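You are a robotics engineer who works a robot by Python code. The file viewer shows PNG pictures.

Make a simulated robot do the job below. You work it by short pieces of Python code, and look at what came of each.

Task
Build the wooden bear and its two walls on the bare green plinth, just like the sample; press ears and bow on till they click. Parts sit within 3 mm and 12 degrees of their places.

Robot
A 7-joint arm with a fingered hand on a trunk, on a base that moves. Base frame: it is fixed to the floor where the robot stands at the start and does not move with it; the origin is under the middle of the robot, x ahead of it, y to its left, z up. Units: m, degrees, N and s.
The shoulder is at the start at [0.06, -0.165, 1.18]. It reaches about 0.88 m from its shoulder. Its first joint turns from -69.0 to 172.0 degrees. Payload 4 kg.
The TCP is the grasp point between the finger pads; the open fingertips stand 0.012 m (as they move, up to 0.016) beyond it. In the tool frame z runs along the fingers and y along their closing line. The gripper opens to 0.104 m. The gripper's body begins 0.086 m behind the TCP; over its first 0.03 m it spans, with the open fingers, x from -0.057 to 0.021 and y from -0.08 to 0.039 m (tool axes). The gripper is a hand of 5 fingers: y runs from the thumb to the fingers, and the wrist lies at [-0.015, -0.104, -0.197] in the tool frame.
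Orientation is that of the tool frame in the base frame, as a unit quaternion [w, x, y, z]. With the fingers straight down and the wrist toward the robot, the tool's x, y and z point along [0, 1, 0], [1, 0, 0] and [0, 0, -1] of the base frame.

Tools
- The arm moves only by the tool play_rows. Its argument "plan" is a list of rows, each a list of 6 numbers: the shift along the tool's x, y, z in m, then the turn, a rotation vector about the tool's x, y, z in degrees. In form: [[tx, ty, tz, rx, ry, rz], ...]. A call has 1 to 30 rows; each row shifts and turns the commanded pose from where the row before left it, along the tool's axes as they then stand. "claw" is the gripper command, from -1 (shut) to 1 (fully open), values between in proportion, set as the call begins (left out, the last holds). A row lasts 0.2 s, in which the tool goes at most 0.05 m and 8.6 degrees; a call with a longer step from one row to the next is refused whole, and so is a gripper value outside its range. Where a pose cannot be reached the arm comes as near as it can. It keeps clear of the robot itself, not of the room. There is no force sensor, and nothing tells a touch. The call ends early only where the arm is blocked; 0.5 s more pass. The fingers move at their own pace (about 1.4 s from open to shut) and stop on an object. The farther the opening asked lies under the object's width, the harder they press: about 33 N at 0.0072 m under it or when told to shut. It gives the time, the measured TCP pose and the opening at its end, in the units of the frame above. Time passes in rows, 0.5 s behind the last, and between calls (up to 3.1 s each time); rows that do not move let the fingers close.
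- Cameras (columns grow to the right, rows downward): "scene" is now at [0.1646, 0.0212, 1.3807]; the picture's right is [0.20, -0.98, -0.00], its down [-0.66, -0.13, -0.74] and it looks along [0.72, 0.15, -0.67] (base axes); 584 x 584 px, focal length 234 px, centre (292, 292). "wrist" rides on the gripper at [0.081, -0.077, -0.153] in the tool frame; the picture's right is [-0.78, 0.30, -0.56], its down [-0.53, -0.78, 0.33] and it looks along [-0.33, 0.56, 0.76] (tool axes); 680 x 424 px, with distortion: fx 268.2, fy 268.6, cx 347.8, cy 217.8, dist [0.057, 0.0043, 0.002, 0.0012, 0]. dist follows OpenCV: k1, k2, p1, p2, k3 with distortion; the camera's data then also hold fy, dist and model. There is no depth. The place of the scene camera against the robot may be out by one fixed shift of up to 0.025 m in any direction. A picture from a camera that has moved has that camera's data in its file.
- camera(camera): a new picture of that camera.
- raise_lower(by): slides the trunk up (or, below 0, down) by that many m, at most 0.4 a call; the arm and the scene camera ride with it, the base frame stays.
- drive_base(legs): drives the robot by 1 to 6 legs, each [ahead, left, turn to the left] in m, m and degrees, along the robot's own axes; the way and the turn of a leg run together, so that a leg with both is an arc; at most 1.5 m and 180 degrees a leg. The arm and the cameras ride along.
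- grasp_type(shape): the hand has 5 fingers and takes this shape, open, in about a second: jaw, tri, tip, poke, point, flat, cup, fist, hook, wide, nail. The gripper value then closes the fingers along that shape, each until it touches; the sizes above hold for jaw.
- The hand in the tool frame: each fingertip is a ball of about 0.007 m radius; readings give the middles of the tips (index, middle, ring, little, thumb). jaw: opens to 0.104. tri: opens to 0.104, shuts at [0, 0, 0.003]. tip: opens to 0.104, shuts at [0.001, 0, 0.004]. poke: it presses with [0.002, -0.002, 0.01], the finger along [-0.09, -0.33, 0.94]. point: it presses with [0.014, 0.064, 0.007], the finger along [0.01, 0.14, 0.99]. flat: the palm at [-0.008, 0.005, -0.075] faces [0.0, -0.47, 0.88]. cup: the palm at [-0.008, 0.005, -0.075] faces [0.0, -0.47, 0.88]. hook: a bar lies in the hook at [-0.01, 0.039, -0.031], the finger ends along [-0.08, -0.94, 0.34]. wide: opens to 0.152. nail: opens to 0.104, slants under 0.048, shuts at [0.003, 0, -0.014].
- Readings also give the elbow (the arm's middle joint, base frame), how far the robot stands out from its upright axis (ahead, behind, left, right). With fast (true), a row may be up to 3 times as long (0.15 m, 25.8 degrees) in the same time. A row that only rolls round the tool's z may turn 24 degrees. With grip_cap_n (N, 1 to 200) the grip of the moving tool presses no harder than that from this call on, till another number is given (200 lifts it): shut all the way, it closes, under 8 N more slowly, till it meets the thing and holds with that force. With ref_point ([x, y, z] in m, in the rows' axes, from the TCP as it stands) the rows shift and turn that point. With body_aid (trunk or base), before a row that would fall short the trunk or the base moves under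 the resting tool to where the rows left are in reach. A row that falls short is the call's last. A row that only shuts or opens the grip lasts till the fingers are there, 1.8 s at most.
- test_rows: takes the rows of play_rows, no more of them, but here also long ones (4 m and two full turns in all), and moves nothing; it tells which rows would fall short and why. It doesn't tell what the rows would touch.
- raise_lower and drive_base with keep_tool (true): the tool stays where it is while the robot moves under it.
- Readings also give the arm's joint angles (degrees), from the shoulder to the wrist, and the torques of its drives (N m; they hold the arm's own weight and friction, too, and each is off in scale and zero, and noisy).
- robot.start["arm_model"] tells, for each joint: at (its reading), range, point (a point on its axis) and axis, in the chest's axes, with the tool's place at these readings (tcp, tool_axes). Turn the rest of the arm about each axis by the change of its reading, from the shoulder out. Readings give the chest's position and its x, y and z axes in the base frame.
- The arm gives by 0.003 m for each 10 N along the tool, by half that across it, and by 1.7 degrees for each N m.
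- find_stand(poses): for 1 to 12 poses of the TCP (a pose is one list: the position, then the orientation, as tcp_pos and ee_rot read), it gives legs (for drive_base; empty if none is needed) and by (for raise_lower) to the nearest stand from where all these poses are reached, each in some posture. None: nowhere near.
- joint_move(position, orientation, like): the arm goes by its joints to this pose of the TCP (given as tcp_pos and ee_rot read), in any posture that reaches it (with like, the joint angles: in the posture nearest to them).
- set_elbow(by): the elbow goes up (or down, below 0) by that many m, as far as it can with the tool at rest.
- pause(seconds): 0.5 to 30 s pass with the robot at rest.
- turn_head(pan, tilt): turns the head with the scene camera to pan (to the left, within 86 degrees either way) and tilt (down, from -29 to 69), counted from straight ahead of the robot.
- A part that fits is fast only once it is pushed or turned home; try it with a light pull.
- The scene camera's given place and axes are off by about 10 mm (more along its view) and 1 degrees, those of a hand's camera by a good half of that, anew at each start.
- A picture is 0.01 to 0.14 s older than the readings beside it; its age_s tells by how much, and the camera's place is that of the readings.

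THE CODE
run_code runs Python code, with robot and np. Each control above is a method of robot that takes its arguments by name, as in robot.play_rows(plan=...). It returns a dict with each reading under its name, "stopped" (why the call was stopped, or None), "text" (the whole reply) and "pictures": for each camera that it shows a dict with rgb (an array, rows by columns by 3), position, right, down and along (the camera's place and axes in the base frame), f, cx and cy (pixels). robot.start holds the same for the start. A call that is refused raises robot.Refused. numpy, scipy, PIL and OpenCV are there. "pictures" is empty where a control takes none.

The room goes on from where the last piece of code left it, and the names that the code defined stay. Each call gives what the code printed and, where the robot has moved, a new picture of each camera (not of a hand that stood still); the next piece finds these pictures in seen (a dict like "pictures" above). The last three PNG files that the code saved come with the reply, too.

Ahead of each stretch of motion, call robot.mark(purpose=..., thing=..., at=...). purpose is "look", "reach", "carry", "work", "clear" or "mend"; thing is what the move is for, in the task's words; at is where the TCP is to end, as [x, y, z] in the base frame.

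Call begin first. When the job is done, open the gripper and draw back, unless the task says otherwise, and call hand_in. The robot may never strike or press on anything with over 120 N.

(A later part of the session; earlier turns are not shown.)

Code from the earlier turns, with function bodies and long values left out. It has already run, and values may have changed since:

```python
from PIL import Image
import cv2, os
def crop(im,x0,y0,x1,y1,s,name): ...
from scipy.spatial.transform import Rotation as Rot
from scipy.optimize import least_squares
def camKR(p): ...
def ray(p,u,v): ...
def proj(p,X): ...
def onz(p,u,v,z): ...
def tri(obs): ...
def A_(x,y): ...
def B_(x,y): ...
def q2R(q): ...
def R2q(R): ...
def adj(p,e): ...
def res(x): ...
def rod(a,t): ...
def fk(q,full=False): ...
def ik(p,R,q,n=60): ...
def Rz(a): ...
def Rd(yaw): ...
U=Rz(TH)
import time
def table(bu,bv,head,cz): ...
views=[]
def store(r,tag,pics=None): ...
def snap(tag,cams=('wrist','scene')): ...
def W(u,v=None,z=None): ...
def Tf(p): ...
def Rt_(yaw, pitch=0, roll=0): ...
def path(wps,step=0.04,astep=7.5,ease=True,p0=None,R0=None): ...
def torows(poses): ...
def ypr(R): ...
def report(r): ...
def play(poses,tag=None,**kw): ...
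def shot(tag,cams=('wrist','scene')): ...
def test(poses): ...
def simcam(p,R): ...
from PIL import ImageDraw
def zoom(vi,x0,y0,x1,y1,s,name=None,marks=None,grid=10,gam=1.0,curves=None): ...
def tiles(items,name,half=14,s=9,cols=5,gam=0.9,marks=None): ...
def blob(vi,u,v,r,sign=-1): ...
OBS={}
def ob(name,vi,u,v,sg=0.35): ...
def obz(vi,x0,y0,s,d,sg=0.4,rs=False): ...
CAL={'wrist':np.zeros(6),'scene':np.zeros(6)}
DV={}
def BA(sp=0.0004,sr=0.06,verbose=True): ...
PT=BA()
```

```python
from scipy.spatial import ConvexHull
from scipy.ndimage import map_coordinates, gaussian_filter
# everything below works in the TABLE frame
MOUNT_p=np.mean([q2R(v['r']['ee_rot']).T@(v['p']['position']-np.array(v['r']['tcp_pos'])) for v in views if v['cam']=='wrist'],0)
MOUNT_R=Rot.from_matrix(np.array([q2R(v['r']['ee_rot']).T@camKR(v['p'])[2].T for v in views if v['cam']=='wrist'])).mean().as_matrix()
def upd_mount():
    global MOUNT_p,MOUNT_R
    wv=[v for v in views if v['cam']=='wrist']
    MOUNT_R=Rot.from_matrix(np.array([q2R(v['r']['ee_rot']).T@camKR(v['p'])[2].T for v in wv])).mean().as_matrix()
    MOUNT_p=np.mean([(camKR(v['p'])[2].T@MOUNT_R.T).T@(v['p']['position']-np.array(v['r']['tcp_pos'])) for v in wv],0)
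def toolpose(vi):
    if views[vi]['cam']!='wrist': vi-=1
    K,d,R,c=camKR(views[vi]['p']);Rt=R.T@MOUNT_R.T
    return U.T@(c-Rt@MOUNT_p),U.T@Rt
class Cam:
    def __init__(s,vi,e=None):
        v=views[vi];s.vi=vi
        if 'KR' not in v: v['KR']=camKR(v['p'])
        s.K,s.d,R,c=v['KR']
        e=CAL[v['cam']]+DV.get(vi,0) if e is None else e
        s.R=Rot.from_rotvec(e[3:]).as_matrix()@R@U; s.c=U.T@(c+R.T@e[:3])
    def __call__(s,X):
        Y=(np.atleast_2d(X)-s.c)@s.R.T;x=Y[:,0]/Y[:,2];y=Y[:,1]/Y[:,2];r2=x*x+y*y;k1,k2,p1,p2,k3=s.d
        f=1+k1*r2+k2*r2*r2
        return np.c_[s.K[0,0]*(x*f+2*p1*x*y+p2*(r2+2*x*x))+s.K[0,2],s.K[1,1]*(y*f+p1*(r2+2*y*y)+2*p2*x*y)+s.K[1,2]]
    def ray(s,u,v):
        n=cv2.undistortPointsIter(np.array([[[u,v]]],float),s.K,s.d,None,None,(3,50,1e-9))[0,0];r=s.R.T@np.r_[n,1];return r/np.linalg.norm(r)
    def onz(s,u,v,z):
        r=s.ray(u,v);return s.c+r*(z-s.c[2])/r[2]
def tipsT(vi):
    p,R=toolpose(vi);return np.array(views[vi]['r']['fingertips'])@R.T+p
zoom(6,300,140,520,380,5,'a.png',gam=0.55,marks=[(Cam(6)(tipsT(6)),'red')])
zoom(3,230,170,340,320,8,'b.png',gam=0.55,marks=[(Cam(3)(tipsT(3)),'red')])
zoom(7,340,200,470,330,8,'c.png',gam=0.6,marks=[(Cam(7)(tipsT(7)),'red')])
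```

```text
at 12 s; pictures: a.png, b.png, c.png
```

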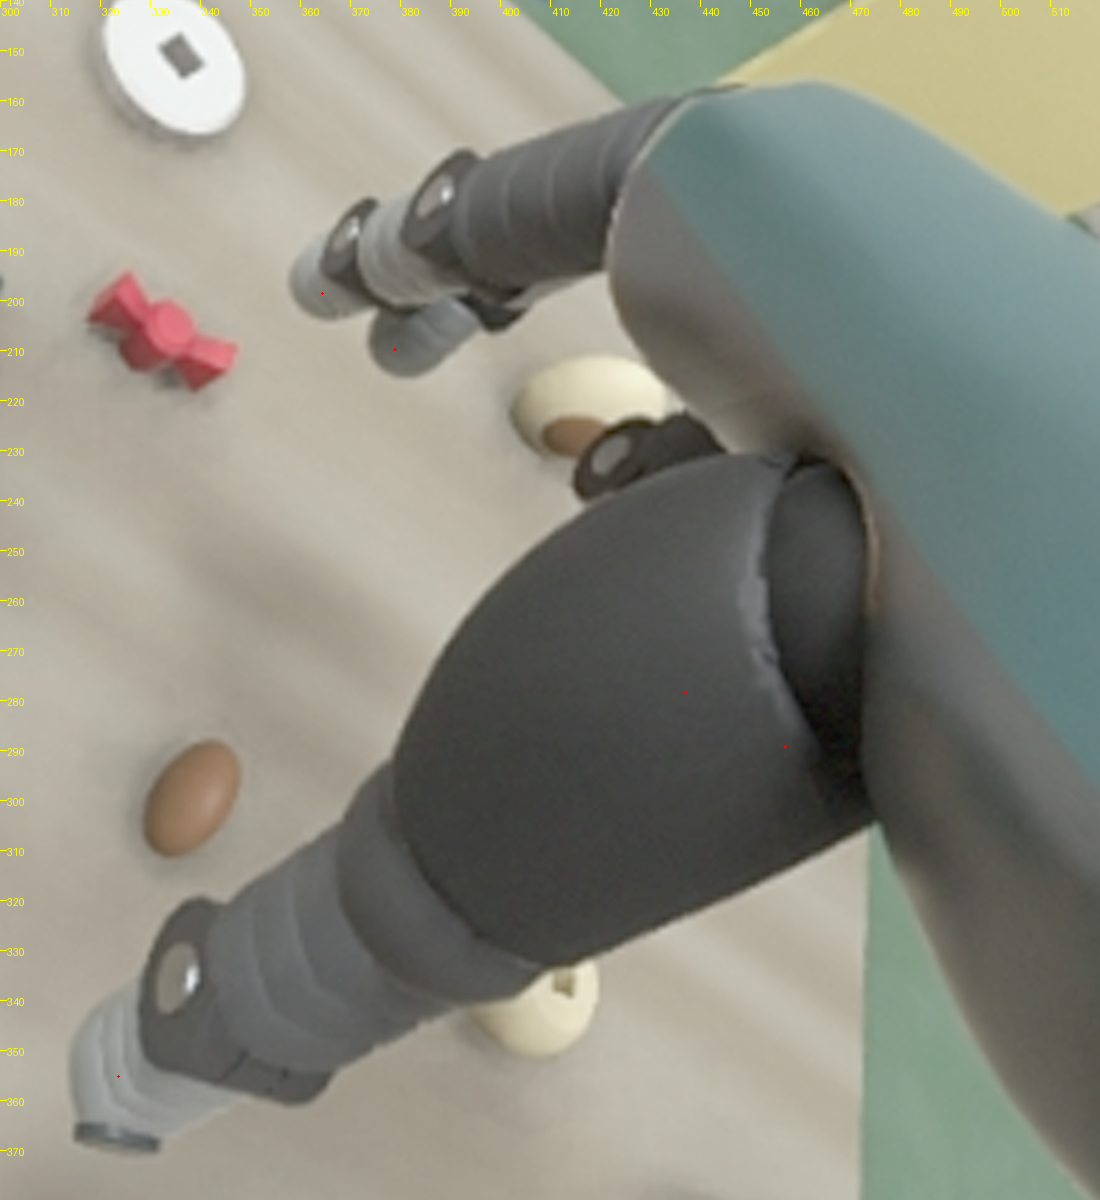

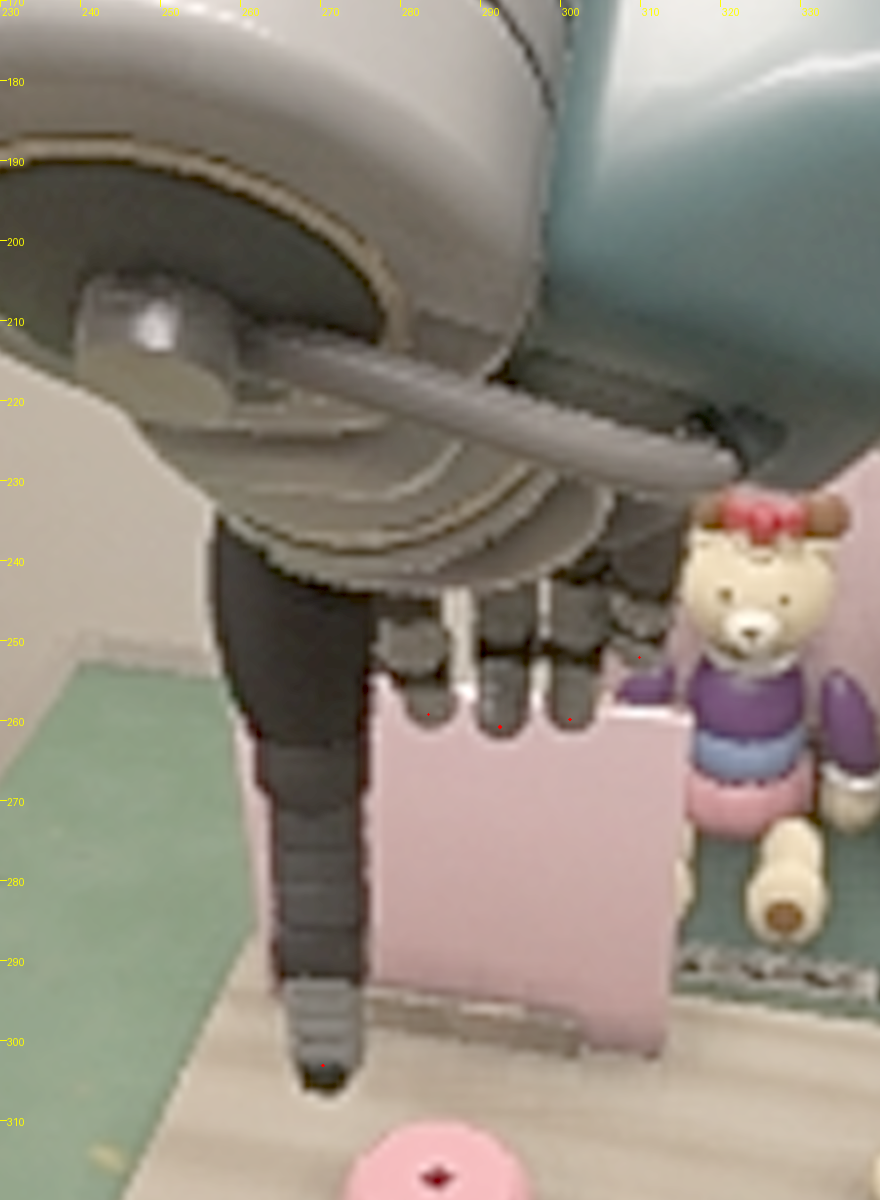

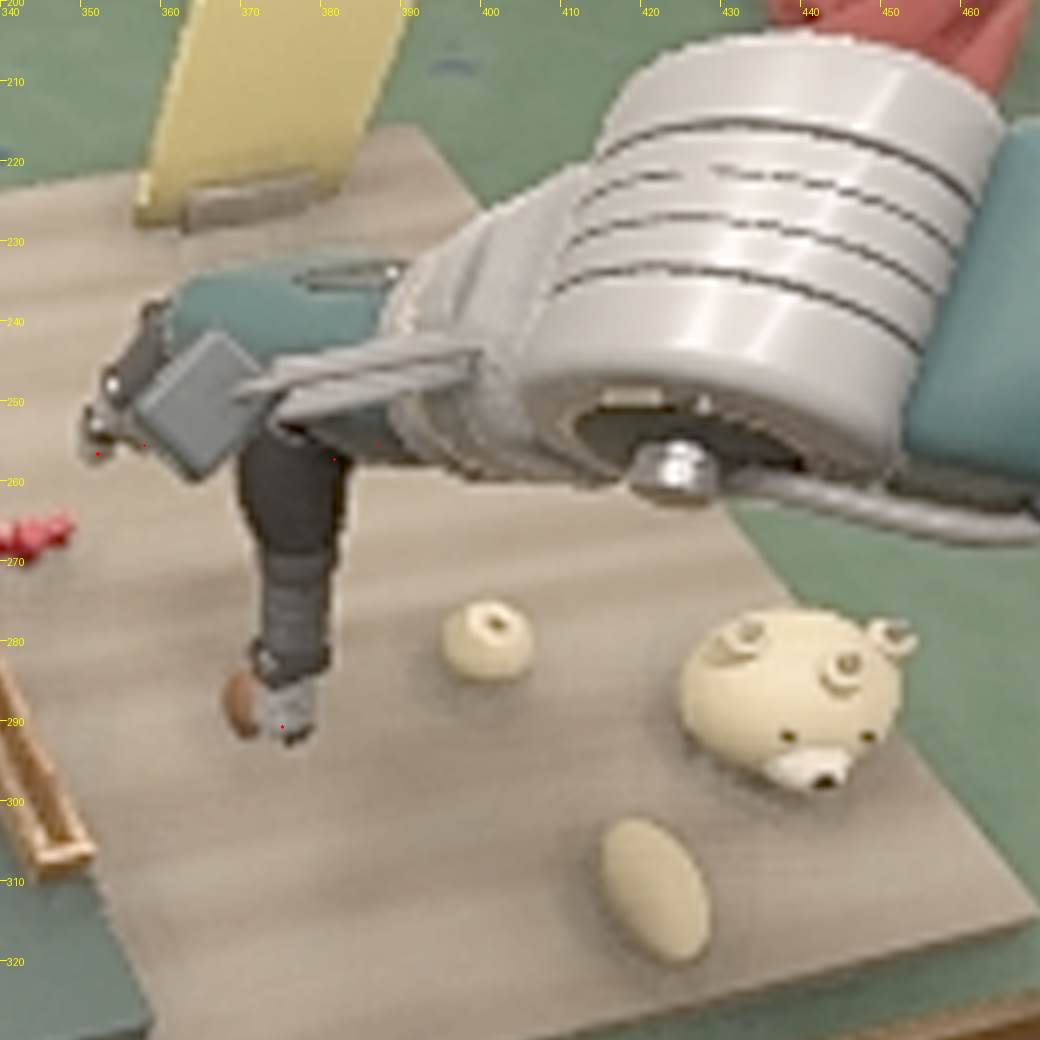

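```python
def fib(n):
    i=np.arange(n)+.5;z=1-2*i/n;a=np.pi*(1+5**.5)*i;r=np.sqrt(1-z*z);return np.c_[r*np.cos(a),r*np.sin(a),z]
SPH=fib(6000);ANG=np.linspace(0,2*np.pi,120,endpoint=False);CIR=np.c_[np.cos(ANG),np.sin(ANG),0*ANG]
def Rxyz(yaw,rx=0,ry=0): return rod([0,0,1],np.radians(yaw))@rod([1,0,0],np.radians(rx))@rod([0,1,0],np.radians(ry))
def seg(a,b,n=8,m=0.12):
    t=np.linspace(m,1-m,n)[:,None];return np.array(a)*(1-t)+np.array(b)*t
def ell(c,rad,R=np.eye(3)): return ('hull',(SPH*rad)@R.T+c)
def prep(vi):
    v=views[vi]
    if 'f' not in v: v['f']=gaussian_filter(v['p']['rgb'].astype(float),(0.5,0.5,0))
    return v['f']
def samp(vi,P):
    im=prep(vi);return np.stack([map_coordinates(im[:,:,k],[P[...,1],P[...,0]],order=1,mode='nearest') for k in range(3)],-1)
def findedge(vi,P,N,rad):
    s=np.arange(-rad-1,rad+1.01,0.25);Tn=np.c_[-N[:,1],N[:,0]]
    Q=P[:,None,:]+s[None,:,None]*N[:,None,:]
    c=(samp(vi,Q)*2+samp(vi,Q+0.8*Tn[:,None,:])+samp(vi,Q-0.8*Tn[:,None,:]))/4
    d=c[:,4:]-c[:,:-4];lum=d.mean(2,keepdims=True);g=np.linalg.norm(lum+2*(d-lum),axis=2);ss=s[2:-2]
    w=g*np.exp(-0.5*(ss/(rad*0.9))**2);w[:,:2]=0;w[:,-2:]=0
    k=w.argmax(1);out=np.zeros(len(P));G=np.zeros(len(P))
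    for i in range(len(P)):
        j=k[i]
        while 0<j<len(ss)-1 and (g[i,j+1]>g[i,j] or g[i,j-1]>g[i,j]): j+=1 if g[i,j+1]>g[i,j-1] else -1
        if j<=0 or j>=len(ss)-1: continue
        a,b=max(0,j-4),min(len(ss),j+5);ww=np.clip(g[i,a:b]-0.6*g[i,j],0,None)
        if ww.sum()>0: out[i]=(ww*ss[a:b]).sum()/ww.sum();G[i]=g[i,j]
    return out,G
def handmask(vi,P):
    # True where a pixel lies on the hand (wrist views), by capsules from the tips
    if views[vi]['cam']!='wrist': return np.zeros(len(P),bool)
    C=Cam(vi);tp=np.array(views[vi]['r']['fingertips']);p,R=toolpose(vi);m=np.zeros(len(P),bool)
    bases=[[0.011,0.022,-0.075],[-0.008,0.025,-0.075],[-0.026,0.02,-0.07],[-0.044,0.015,-0.07],[0.0,-0.04,-0.09]]
    for i in range(5):
        for t in np.linspace(0,1,25):
            x=tp[i]*(1-t)+np.array(bases[i])*t
            if i<2: x=x+np.array([0,1,0])*max(0,0.05-tp[i][1])*0.55*np.sin(np.pi*t)
            X=R@x+p;rad=(0.0075+(0.008 if i==4 else 0.003)*t)*268/((X-C.c)@C.R[2])+1.5
            m|=np.linalg.norm(P-C(X),axis=1)<rad
    poly=np.array([(420,185),(440,154),(470,154),(680,270),(680,424),(565,424),(475,310),(400,342),(375,295),(395,255),(430,230)],np.float32)
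    return m|np.array([cv2.pointPolygonTest(poly,(float(a),float(b)),True)>-2 for a,b in P])
def contour(C,piece,sp=2.5):
    kind,X=piece[:2];uv=C(X)
    if kind=='hull':
        h=ConvexHull(uv).vertices;p=uv[h];d=np.linalg.norm(np.roll(p,-1,0)-p,axis=1);L=np.r_[0,np.cumsum(d)]
        t=np.arange(0,L[-1],max(sp,L[-1]/90));j=np.searchsorted(L,t,'right')-1;f=(t-L[j])/d[j]
        i0,i1=h[j],h[(j+1)%len(h)];pc=np.r_[p,p[:1]]
        at=lambda tt:np.c_[np.interp(tt%L[-1],L,pc[:,0]),np.interp(tt%L[-1],L,pc[:,1])]
        T=at(t+1.2)-at(t-1.2);poly=p
    else:
        i0=i1=np.arange(len(X));f=np.zeros(len(X));T=(np.roll(uv,-1,0)-np.roll(uv,1,0)) if kind=='loop' else np.gradient(uv,axis=0);poly=None
        L=np.linalg.norm(np.diff(uv,axis=0),axis=1).mean();k=max(1,int(sp/max(L,1e-6)*0.8));i0=i1=i0[k//2::k];f=f[k//2::k];T=T[k//2::k]
    T=T/np.linalg.norm(T,axis=1)[:,None]
    return i0,i1,f,np.c_[T[:,1],-T[:,0]],poly
def inpoly(poly,P,m):
    pl=poly.astype(np.float32);return np.array([cv2.pointPolygonTest(pl,(float(a),float(b)),True)>-m for a,b in P],bool)
def measure(vi,pieces,rad,gmin=14,excl=None):
    C=Cam(vi);H,Wd=prep(vi).shape[:2];cs=[]
    for pc in pieces:
        Y=(pc[1]-C.c)@C.R.T
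        cs.append(contour(C,pc) if (Y[:,2]>0.03).all() and np.abs(Y[:,:2]/Y[:,2:]).max()<3 else None)
    out=[]
    for k,(pc,c) in enumerate(zip(pieces,cs)):
        op=pc[2] if len(pc)>2 else {}
        if c is None or op.get('occ'): continue
        i0,i1,f,N,_=c;X=pc[1][i0]*(1-f[:,None])+pc[1][i1]*f[:,None];P=C(X)
        ok=(P[:,0]>3)&(P[:,0]<Wd-4)&(P[:,1]>3)&(P[:,1]<H-4)
        if not ok.any(): continue
        ok&=~handmask(vi,P)
        if 'keep' in op: ok&=op['keep'](X,P,C)
        for k2,(p2,c2) in enumerate(zip(pieces,cs)):
            if k2==k or c2 is None or c2[4] is None or k2 in op.get('over',()) or op.get('top'): continue
            ok&=~(inpoly(c2[4],P,1.5)&(np.linalg.norm(p2[1].mean(0)-C.c)<np.linalg.norm(X-C.c,axis=1)+0.004))
        if excl: ok&=~excl(vi,P)
        if not ok.any(): continue
        e,G=findedge(vi,P,N,rad);ok&=G>gmin
        if ok.any(): out.append(dict(k=k,i0=i0[ok],i1=i1[ok],f=f[ok],N=N[ok],E=(P+N*e[:,None])[ok],w=np.clip(G[ok]/40,0.35,1)*op.get('w',1)))
    return out
def resid(C,pieces,ms):
    r=[]
    for m in ms:
        X=pieces[m['k']][1];X=X[m['i0']]*(1-m['f'][:,None])+X[m['i1']]*m['f'][:,None]
        r.append(((C(X)-m['E'])*m['N']).sum(1)*m['w'])
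    return np.concatenate(r) if r else np.zeros(0)
def isang(k): return any(s in k for s in('yaw','rx','ry','tilt'))
def fit(model,P,free,vis,rads=(4,2.5,1.5,1.5),prior=None,excl=None,quiet=False,gmin=14):
    # model(P,vi)->pieces
    P=dict(P);free=free.split() if isinstance(free,str) else free;sc=np.array([2. if isang(k) else 0.001 for k in free]);P0=dict(P)
    cams={vi:Cam(vi) for vi in vis};prior=prior or {}
    for rad in rads:
        M={vi:measure(vi,model(P,vi),rad,gmin,excl) for vi in vis}
        def f(x):
            Q=dict(P);Q.update(zip(free,x*sc))
            r=[resid(cams[vi],model(Q,vi),M[vi])/(0.3 if views[vi]['cam']=='wrist' else 0.5) for vi in vis]
            r.append(np.array([(Q[k]-P0[k])/prior.get(k,s*15) for k,s in zip(free,sc)]))
            return np.concatenate(r)
        o=least_squares(f,np.array([P[k] for k in free])/sc,loss='cauchy',f_scale=1.5 if rad<3 else 5,max_nfev=15)
        P.update(zip(free,map(float,o.x*sc)))
    sd=np.sqrt(np.diag(np.linalg.pinv(o.jac.T@o.jac)))*sc
    if not quiet:
        print('  '+' '.join(f'{k}={P[k]:.1f}({s:.1f})' if isang(k) else f'{k}={P[k]*1000:.1f}({s*1000:.1f})' for k,s in zip(free,sd)),'| med px',{vi:(round(float(np.median(np.abs(rr_))),2),len(rr_)) for vi in vis for rr_ in [resid(cams[vi],model(P,vi),M[vi])] if len(rr_)})
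    fit.M=M
    return P
def overlay(model,P,vi,size=400,lab='',M=None,gam=0.9):
    C=Cam(vi);pcs=model(P,vi);pp=[]
    for pc in pcs:
        if len(pc)>2 and pc[2].get('occ'): continue
        if ((pc[1]-C.c)@C.R[2]).min()<0.03: continue
        i0,i1,f,N,_=contour(C,pc,1.2);pp.append(C(pc[1][i0]*(1-f[:,None])+pc[1][i1]*f[:,None]))
    pp=np.concatenate(pp);H,Wd=prep(vi).shape[:2];q=np.clip(pp,0,[Wd,H]);c=(q.max(0)+q.min(0))/2;h=(q.max(0)-q.min(0)).max()/2+6
    mk=[(pp,'cyan')]
    if M and M.get(vi): mk.append((np.concatenate([m['E'] for m in M[vi]]),'red'))
    I=zoom(vi,c[0]-h,c[1]-h,c[0]+h,c[1]+h,size/2/h,marks=mk,grid=10 if h<60 else 20,gam=gam).resize((size,size));ImageDraw.Draw(I).text((24,size-12),f'{lab} v{vi}',fill='red');return I
def sheet(T,name,cols=4):
    w,h=T[0].size;O=Image.new('RGB',(w*min(cols,len(T)),h*((len(T)+cols-1)//cols)))
    for i,I in enumerate(T): O.paste(I,((i%cols)*w,(i//cols)*h))
    O.save(name)
def m_ell(P,vi=None): return [ell(np.array([P['u'],P['v'],P['z']]),[P['a'],P['b'],P['c']],Rxyz(P['yaw'],P.get('rx',0),P.get('ry',0)))]
def init(obs): return Tf(tri([(adj(views[vi]['p'],CAL[views[vi]['cam']]),u,v) for vi,u,v in obs])[0])
PARTS={};T=[]
for n,obs,rad,yaw,rx,vis in [('legL',[(2,203,277),(7,183,328),(0,160.5,323)],(.024,.013,.013),25,0,[2,7,3,0]),
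   ('legR',[(3,547,470),(7,422,311),(0,380,312)],(.024,.013,.013),10,0,[7,3,0]),
   ('footL',[(1,44,102),(2,255,273),(7,206.5,309)],(.011,.016,.018),20,0,[1,2,7,3]),
   ('footR',[(1,382.3,156.7),(2,467,340.5),(7,373,245.5)],(.011,.016,.018),20,0,[1,2,7,3,6]),
   ('armL',[(1,131.7,205),(2,271.5,369),(7,248,338)],(.012,.012,.027),20,-25,[1,2,7,3,0]),
   ('armR',[(2,490.5,356.5),(5,400,241),(0,363.6,257)],(.012,.012,.027),20,25,[2,5,0]),
   ('earL',[(4,201.7,391),(6,242.7,34.5)],(.006,.011,.011),0,0,[1,2,4,6]),
   ('earR',[(6,339,299.7),(1,359.7,208.7),(2,435.6,399)],(.006,.011,.011),90,0,[1,2,6,5])]:
    c=init(obs);P=dict(u=c[0],v=c[1],z=c[2],a=rad[0],b=rad[1],c=rad[2],yaw=yaw,rx=rx);print(n)
    PARTS[n]=fit(m_ell,P,'u v z a b c yaw'+(' rx' if rx else ''),vis,rads=(5,4,2.5,1.5,1.5),prior=dict(yaw=90,rx=60))
    T+=[overlay(m_ell,PARTS[n],vi,220,n) for vi in vis[:3]]
sheet(T,'a.png',6)
```

```text
legL
  u=635.9(0.2) v=205.2(0.1) z=855.5(0.7) a=24.7(0.2) b=12.9(0.1) c=10.4(1.9) yaw=28.4(0.5) | med px {2: (0.08, 35), 7: (0.12, 18), 3: (0.11, 18), 0: (0.19, 16)}
legR
  u=524.2(0.8) v=-405.9(1.5) z=858.9(1.9) a=24.4(0.4) b=11.2(1.9) c=16.3(2.3) yaw=-3.5(3.3) | med px {7: (0.2, 19), 3: (0.14, 34), 0: (0.26, 16)}
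footL
  u=673.9(0.3) v=142.6(0.1) z=861.0(0.7) a=10.9(0.4) b=16.3(0.2) c=23.0(0.6) yaw=-0.6(1.4) | med px {1: (0.08, 41), 2: (0.1, 22), 7: (0.1, 15), 3: (0.18, 15)}
footR
  u=779.8(2.7) v=-388.2(2.7) z=859.5(3.0) a=12.8(3.7) b=19.9(4.2) c=22.4(2.0) yaw=20.3(18.9) | med px {1: (0.09, 18), 7: (0.51, 3), 3: (0.19, 19), 6: (0.22, 11)}
armL
  u=562.8(0.2) v=49.2(0.1) z=860.4(0.7) a=14.5(0.2) b=12.9(0.5) c=27.3(1.8) yaw=-17.0(4.6) rx=-33.1(5.5) | med px {1: (0.09, 44), 2: (0.13, 22), 7: (0.18, 20), 3: (0.17, 21), 0: (0.28, 21)}
armR
  u=779.2(0.7) v=-481.2(0.9) z=861.0(0.7) a=9.8(2.4) b=16.4(0.7) c=25.6(1.2) yaw=114.4(7.5) rx=19.7(2.5) | med px {2: (0.13, 16), 5: (0.2, 16), 0: (0.15, 14)}
earL
  u=854.1(0.1) v=-80.3(0.0) z=852.2(0.2) a=7.1(0.1) b=12.7(0.1) c=12.5(0.2) yaw=-9.6(0.6) | med px {1: (0.12, 18), 2: (0.21, 13), 4: (0.06, 42), 6: (0.09, 30)}
earR
  u=630.7(0.2) v=-312.3(0.3) z=851.8(0.4) a=7.2(0.2) b=12.8(0.2) c=12.3(0.4) yaw=80.5(1.7) | med px {1: (0.11, 7), 2: (0.06, 17), 6: (0.04, 27), 5: (0.05, 10)}
at 12 s; pictures: a.png
```

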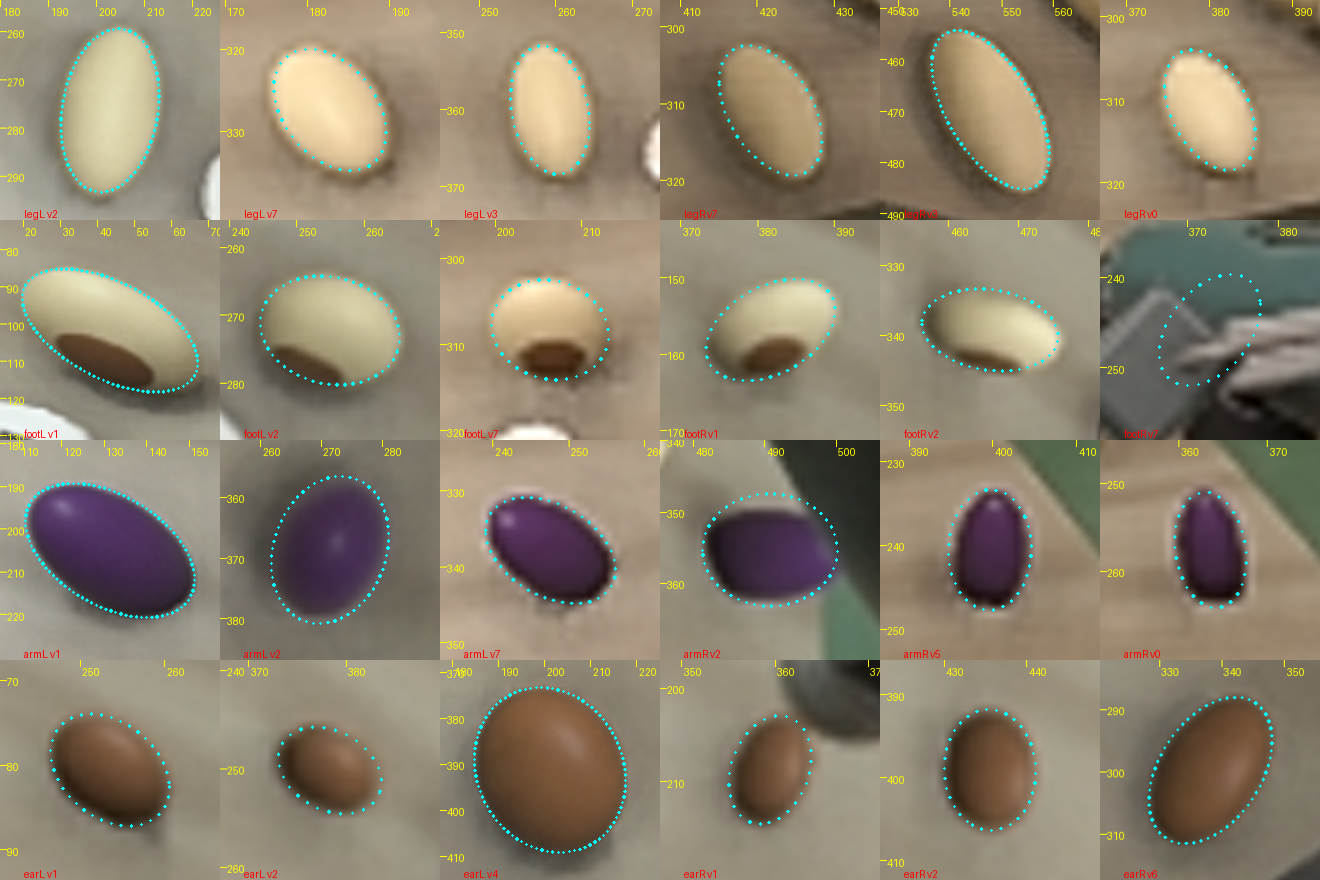

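```python
SQ=np.array([[1,1,0],[-1,1,0],[-1,-1,0],[1,-1,0.]])
def pegpts(c,yaw,h,w,ch,ct):
    R=Rxyz(yaw);return np.r_[SQ*w/2,SQ*w/2+[0,0,h-ch],SQ*(w/2-ct)+[0,0,h]]@R.T+c
def boxp(x0,x1,y0,y1,z0,z1): return np.array([[x,y,z] for z in(z0,z1) for x,y in((x0,y0),(x1,y0),(x1,y1),(x0,y1))])
PEGS=['post','aL','aR','lL','lR','fL','fR']
def pegdef(P,n):
    if n=='post': return np.zeros(3),0,P['hp'],P['wp'],P['chp'],P['ctp']
    s=1 if n[1]=='L' else -1;k=n[0]
    return np.array([P[k+'x'],s*P[k+'y'],0]),s*P[k+'yaw'],P['h'+k],P['w'],P['ch'],P['ct']
def pegW(P,n):
    c,yaw,h,*_=pegdef(P,n);return np.array([P['pu'],P['pv'],P['pz']])+Rxyz(P['pyaw'])@(c+[0,0,h]),P['pyaw']+yaw
HIDE=set()
def m_pl(P,vi,pegs=True):
    O=np.array([P['pu'],P['pv'],P['pz']]);R=Rxyz(P['pyaw']);w=lambda X:np.array(X)@R.T+O;pc=[]
    cl=R.T@(Cam_c(vi)-O)
    ln=lambda a,b,n=14,**o:pc.append(('line',w(seg(a,b,n,0.08)),o))
    xf,xb,yl,yr=P['xf'],P['xb'],P['yl'],P['yr']
    ln([xf,yl,0],[xf,yr,0],30);ln([xf,yl,0],[xb,yl,0],30);ln([xf,yr,0],[P['tx0']-0.005,yr,0]);
    hs=P['hs']
    # slots: occluders and clear outer edges
    pc.append(('hull',w(boxp(P['sx0'],P['sx1'],P['sy0'],P['sy1'],0,hs))+0,dict(occ=1)));k1=len(pc)-1
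    pc.append(('hull',w(boxp(P['tx0'],P['tx1'],P['ty0'],P['ty1'],0,hs)),dict(occ=1)));k2=len(pc)-1
    ov=dict(over=(k1,k2))
    ln([P['sx0'],P['sy1'],0],[P['sx0'],P['sy0']+0.02,0],30,**ov)
    ln([P['sx1'],P['sy1'],hs],[P['sx1'],P['sy0'],hs],30,**ov)
    ln([P['sx0'],P['sy1'],hs],[P['sx1'],P['sy1'],hs],5,**ov)
    ln([P['sx0'],P['sy0'],hs],[P['sx1'],P['sy0'],hs],5,**ov)
    ln([P['tx0'],P['ty0'],hs],[P['tx1'],P['ty0'],hs],20,**ov)
    ln([P['tx0'],P['ty0'],hs],[P['tx0'],P['ty1'],hs],5,**ov)
    if cl[1]>P['ty1']+0.01: ln([P['tx0'],P['ty1'],0],[P['tx1']-0.01,P['ty1'],0],20,**ov)
    if pegs:
      for n in PEGS:
        if n in HIDE: continue
        X=w(pegpts(*pegdef(P,n)));pc.append(('hull',X,dict(w=1.0)));k=len(pc)-1
        for j in range(4): pc.append(('line',seg(X[8+j],X[8+(j+1)%4],3,0.3),dict(over=(k,k1,k2))))
    return pc
_cc={}
def Cam_c(vi):
    if vi not in _cc: _cc[vi]=Cam(vi).c
    return _cc[vi]
PL=dict(pu=.6324,pv=-.1214,pz=.8628,pyaw=0.3,xf=-.113,xb=.07,yl=.104,yr=-.104,hs=.018,sx0=.05,sx1=.067,sy0=-.0895,sy1=.0985,tx0=-.06,tx1=.047,ty0=-.103,ty1=-.086,
 hp=.1176,wp=.011,chp=.003,ctp=.0015,w=.007,ch=.003,ct=.0015,ax=-.0095,ay=.0565,ayaw=0,ha=.057,lx=-.060,ly=.030,lyaw=0,hl=.0155,fx=-.1,fy=.031,fyaw=0,hf=.02)
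PL=fit(m_pl,PL,[k for k in PL if k not in('xb','tx1')],[1,6,2],rads=(3,2,1.5,1.2,1.2),prior=dict(ch=.002,ct=.001,chp=.002,ctp=.001),gmin=10)
overlay(m_pl,PL,6,1300).save('a.png');overlay(m_pl,PL,1,1100).save('b.png')
```

```text
pu=632.5(0.1) pv=-121.3(0.0) pz=863.2(0.1) pyaw=-0.5(0.0) xf=-112.6(0.1) yl=104.3(0.1) yr=-103.5(0.1) hs=11.4(0.3) sx0=48.7(0.1) sx1=67.6(0.2) sy0=-90.6(0.2) sy1=99.3(0.2) tx0=-59.2(0.1) ty0=-102.6(0.1) ty1=-86.8(0.1) hp=117.0(0.1) wp=9.9(0.0) chp=3.0(0.3) ctp=1.1(0.0) w=5.8(0.0) ch=6.5(0.4) ct=1.1(0.0) ax=-8.0(0.1) ay=56.1(0.0) ayaw=1.9(1.4) ha=55.1(0.2) lx=-60.2(0.1) ly=30.0(0.1) lyaw=1.7(1.5) hl=14.9(0.3) fx=-99.2(0.1) fy=30.0(0.1) fyaw=2.3(1.6) hf=17.5(0.4) | med px {1: (0.23, 313), 6: (0.1, 423), 2: (0.25, 139)}
at 12 s; pictures: a.png, b.png
```

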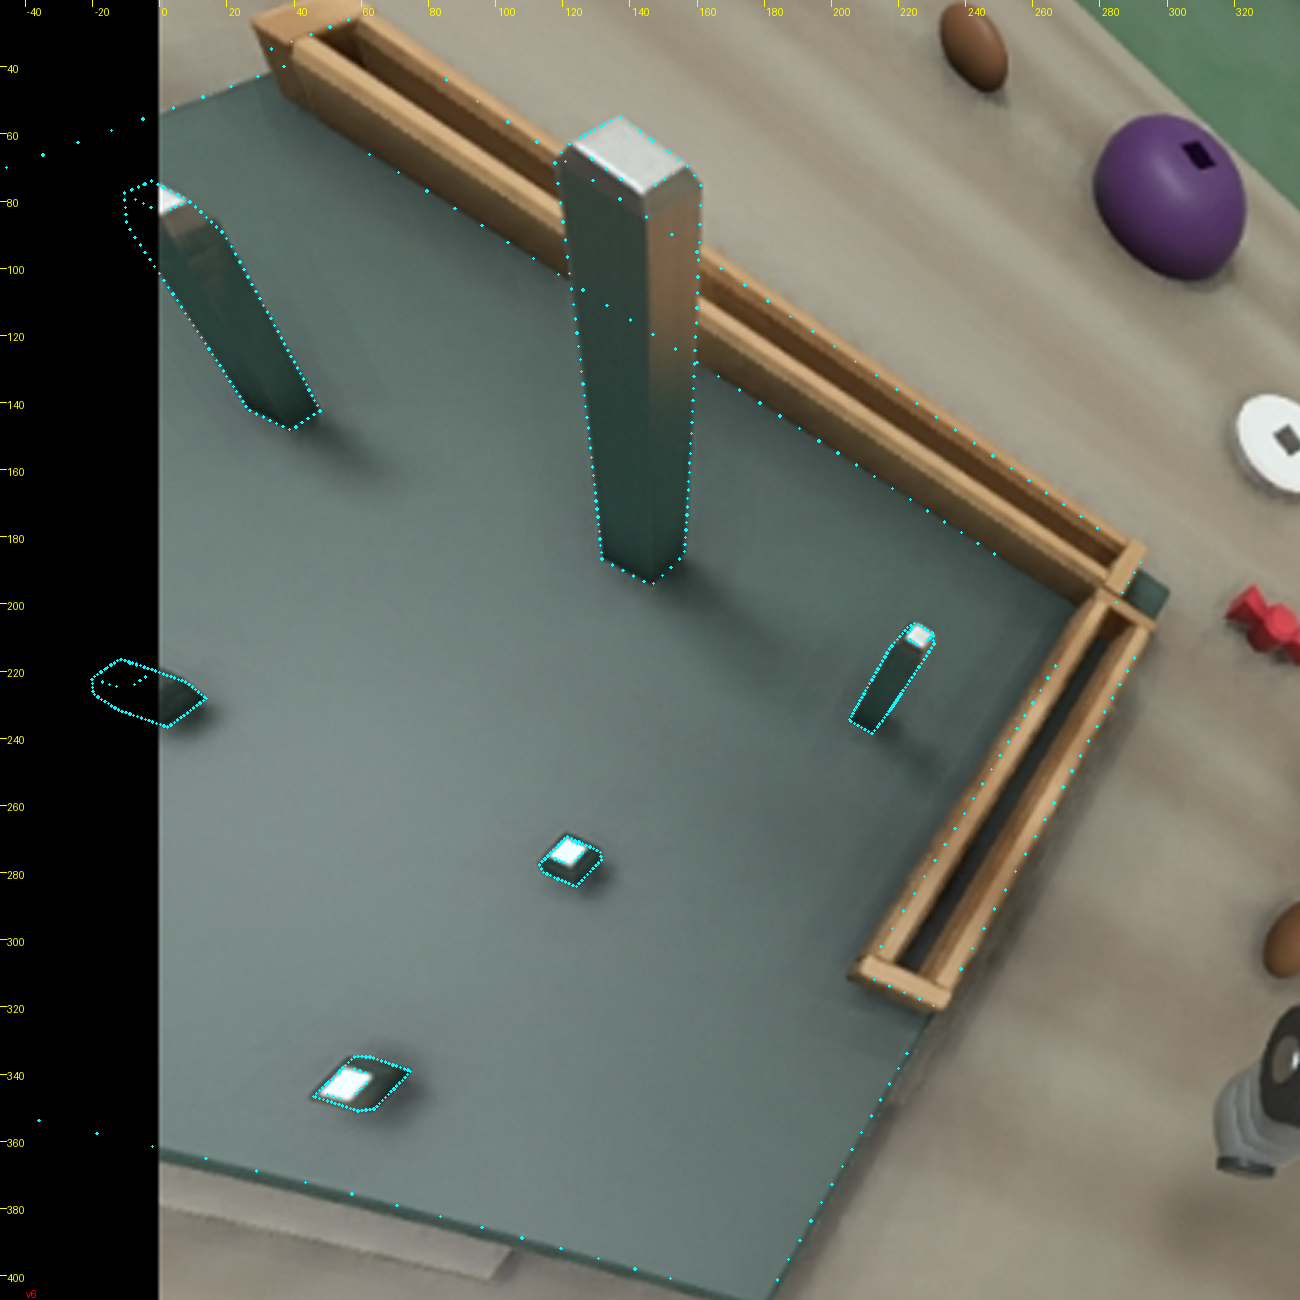

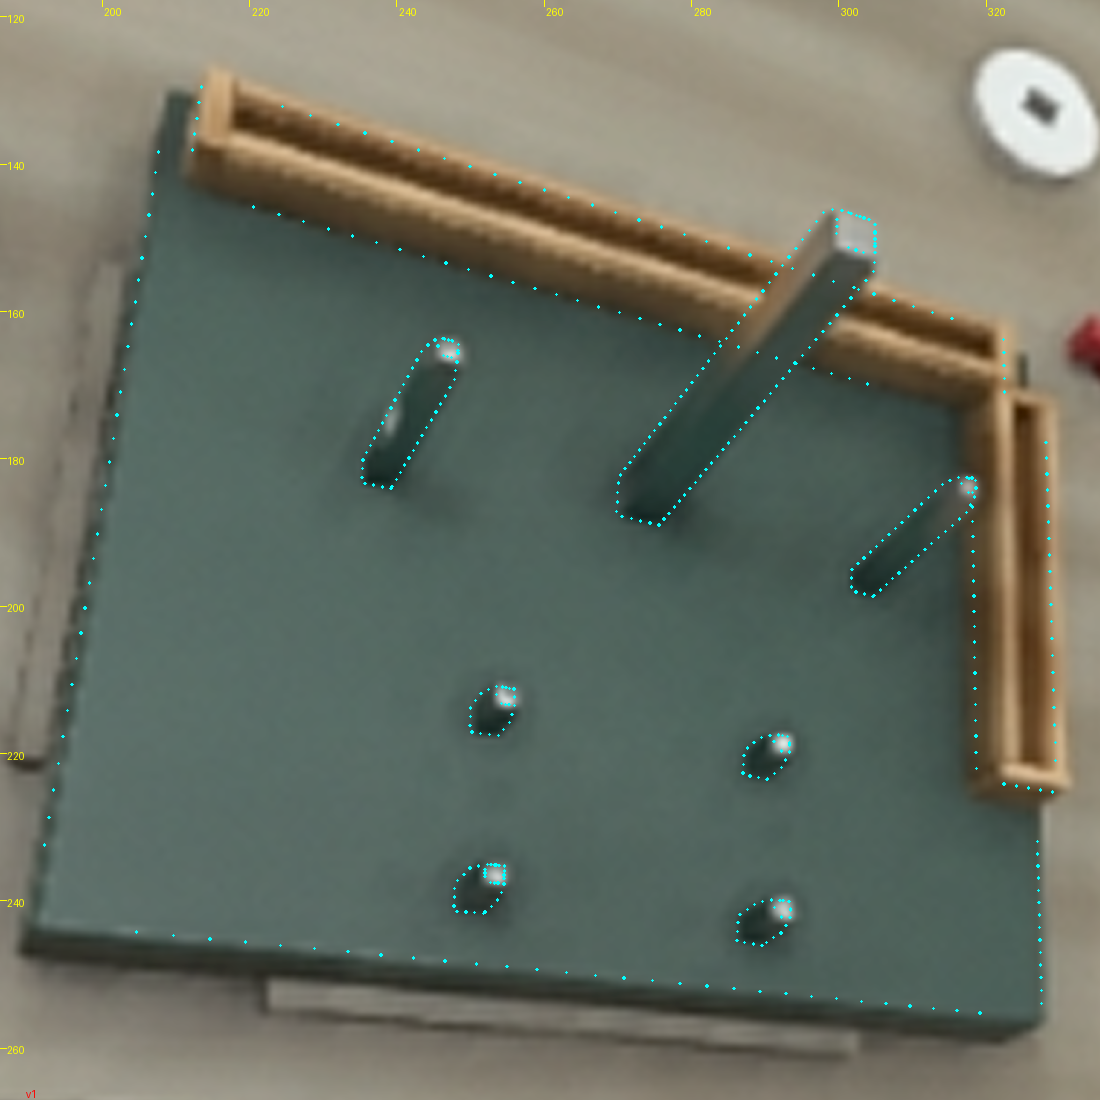

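```python
PL.update(hs=0.018,ayaw=0,lyaw=0,fyaw=0,sx1=0.066,ty0=-0.102,sy0=-.0895,sy1=.0985,ch=0.003,hf=0.019)
def rev(c,prof,R=np.eye(3),**o):
    return ('hull',np.concatenate([CIR*r+[0,0,z] for r,z in prof])@R.T+c,o)
TT=np.linspace(-1,1,21)
def barrel(r,rt,h,z0=0,rb=None):
    rb=rt if rb is None else rb
    s=np.sin(TT*np.pi/2);re=np.where(s>0,rt,rb)
    return list(zip(np.sqrt(np.clip(r*r-(r*r-re*re)*s*s,1e-8,None)),z0+h/2*(1+s)))
def ringp(r,rt,h,z0=0):
    a=TT*np.pi/2;return list(zip(rt+(r-rt)*np.cos(a),z0+h/2*(1+np.sin(a))))
def m_sample(P,vi):
    O=np.array([P['su'],P['sv'],P['sz']]);R=Rxyz(P['syaw']);w=lambda X:np.array(X)@R.T+O
    pc=[]
    for s in(1,-1):
        pc.append(ell(w([-.060+P['ldx'],s*.030,P['lz']]),[P['la'],P['lb'],P['lc']],R))
        pc.append(ell(w([-.099+P['fdx'],s*.030,P['fz']]),[P['fa'],P['fb'],P['fc']],R@Rxyz(0,0,P['fry'])))
        pc.append(ell(w([-.008+P['adx'],s*(.056-P['ady']),P['az']]),[P['ab'],P['ab'],P['ac']],R@Rxyz(0,s*P['atilt'])))
        pc.append(rev(w([-.008,s*.056,0]),barrel(P['hr'],P['hrt'],P['hh'])))
        pc.append(rev(w([-.008,s*.056,P['hh']]),[(P['cr'],0),(P['cr'],P['chh'])],top=1,keep=lambda X,p,C:((X-X.mean(0))@(C.c-X.mean(0)))>-0.001))
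        pc.append(ell(w([P['ex'],s*P['ey'],P['ez']]),[.007,.0125,.0125],R))
    pc.append(rev(w([0,0,0]),ringp(P['r1'],P['t1'],P['h1'])))
    pc.append(rev(w([0,0,P['h1']]),ringp(P['r2'],P['t2'],P['h2'])))
    pc.append(rev(w([0,0,P['h1']+P['h2']]),barrel(P['r3'],P['t3'],P['h3'],rb=P['b3'])))
    z=P['h1']+P['h2']+P['h3']
    pc.append(rev(w([0,0,z]),[(P['r4'],0),(P['r4'],P['h4'])]))
    pc.append(ell(w([0,0,P['Hz']]),[P['Ha'],P['Hb'],P['Hc']],R))
    pc.append(('line',w(seg([PL['xf'],PL['yl'],0],[PL['xf'],PL['yr'],0],30)),{}))
    pc.append(('line',w(seg([PL['xf'],PL['yl'],0],[0,PL['yl'],0],20)),{}))
    pc.append(('line',w(seg([PL['xf'],PL['yr'],0],[-.065,PL['yr'],0],12)),{}))
    pc.append(('hull',boxp(.892,.898,.0978,.274,.84,.997),dict(occ=1)))
    return pc
for k in('pwTL','pwTR','pwBL'): print(k,[ (vi,Cam(vi).onz(*OBS[(k,vi)][:2],z)) for vi in [2] for z in ([.997] if 'T' in k else [.84])])
SM=dict(su=1.078,sv=.0875,sz=.848,syaw=0,ldx=0,lz=.013,la=.0245,lb=.013,lc=.013,fdx=0,fz=.02,fa=.012,fb=.0165,fc=.021,fry=0,adx=0,ady=.008,az=.05,ab=.013,ac=.028,atilt=28,hr=.0155,hrt=.009,hh=.024,cr=.016,chh=.006,
 ex=.003,ey=.024,ez=.152,r1=.036,t1=.026,h1=.026,r2=.031,t2=.026,h2=.018,r3=.027,t3=.008,b3=.02,h3=.04,r4=.02,h4=.006,Hz=.116,Ha=.028,Hb=.033,Hc=.027)
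sheet([overlay(m_sample,SM,4,1000)],'a.png')
print(Cam(4).onz(226,260,.848),Cam(4).onz(69,128,.848))
```

```text
pwTL [(2, array([0.9155, 0.2757, 0.997 ]))]
pwTR [(2, array([0.9143, 0.0912, 0.997 ]))]
pwBL [(2, array([0.8969, 0.2739, 0.84  ]))]
[ 0.9513 -0.0203  0.848 ] [0.9573 0.1641 0.848 ]
at 12 s; pictures: a.png
```

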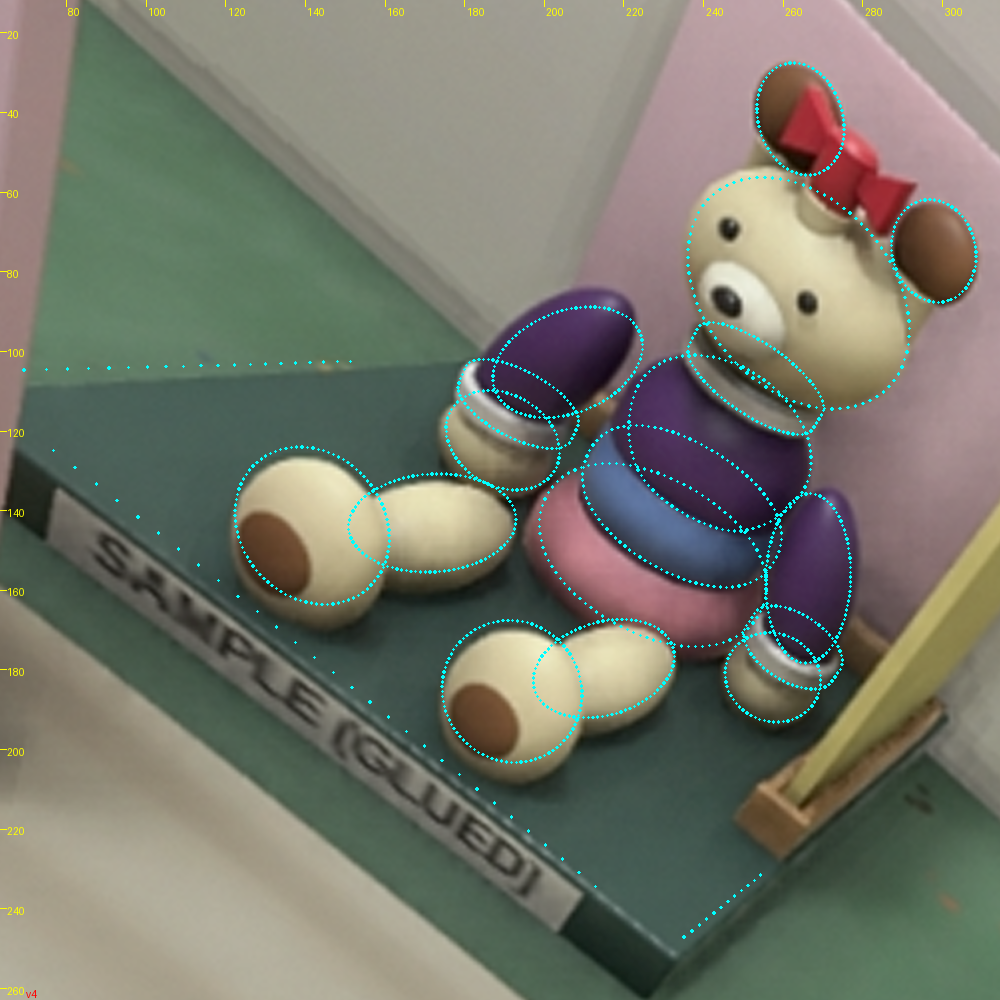

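```python
SM.update(sz=.844,su=1.077,Hz=.121,ez=.156,az=.056,h1=.028,h2=.02,hh=.026,atilt=24,ac=.03)
t=time.time()
SM=fit(m_sample,SM,list(SM),[4,2,3],rads=(5,3,2,1.5),prior={k:(10 if isang(k) else 0.004) for k in SM},gmin=10)
print(time.time()-t)
sheet([overlay(m_sample,SM,4,1000)],'a.png');sheet([overlay(m_sample,SM,2,650),overlay(m_sample,SM,3,650)],'b.png')
```

```text
su=1076.3(0.2) sv=87.8(0.1) sz=843.2(0.3) syaw=1.1(0.1) ldx=1.3(0.4) lz=13.8(0.3) la=24.9(0.5) lb=13.8(0.1) lc=15.1(0.3) fdx=1.4(0.2) fz=20.7(0.3) fa=11.0(0.6) fb=16.9(0.1) fc=23.6(0.3) fry=-0.4(1.5) adx=0.2(0.2) ady=5.1(0.2) az=52.2(0.7) ab=13.5(0.1) ac=35.6(0.7) atilt=19.8(0.3) hr=15.0(0.2) hrt=1.1(12.5) hh=27.9(0.3) cr=14.6(0.2) chh=7.8(1.4) ex=5.7(0.2) ey=24.6(0.1) ez=156.2(0.3) r1=36.8(0.2) t1=22.6(2.3) h1=29.7(0.5) r2=29.5(0.2) t2=27.8(0.6) h2=24.6(0.5) r3=27.1(0.2) t3=2.6(12.7) b3=27.8(0.3) h3=34.0(0.4) r4=20.0(0.4) h4=6.0(4.0) Hz=121.4(0.3) Ha=25.2(1.1) Hb=33.5(0.2) Hc=29.6(0.3) | med px {4: (0.14, 571), 2: (0.2, 164), 3: (0.3, 132)}
29.83027720451355
at 12 s; pictures: a.png, b.png
```

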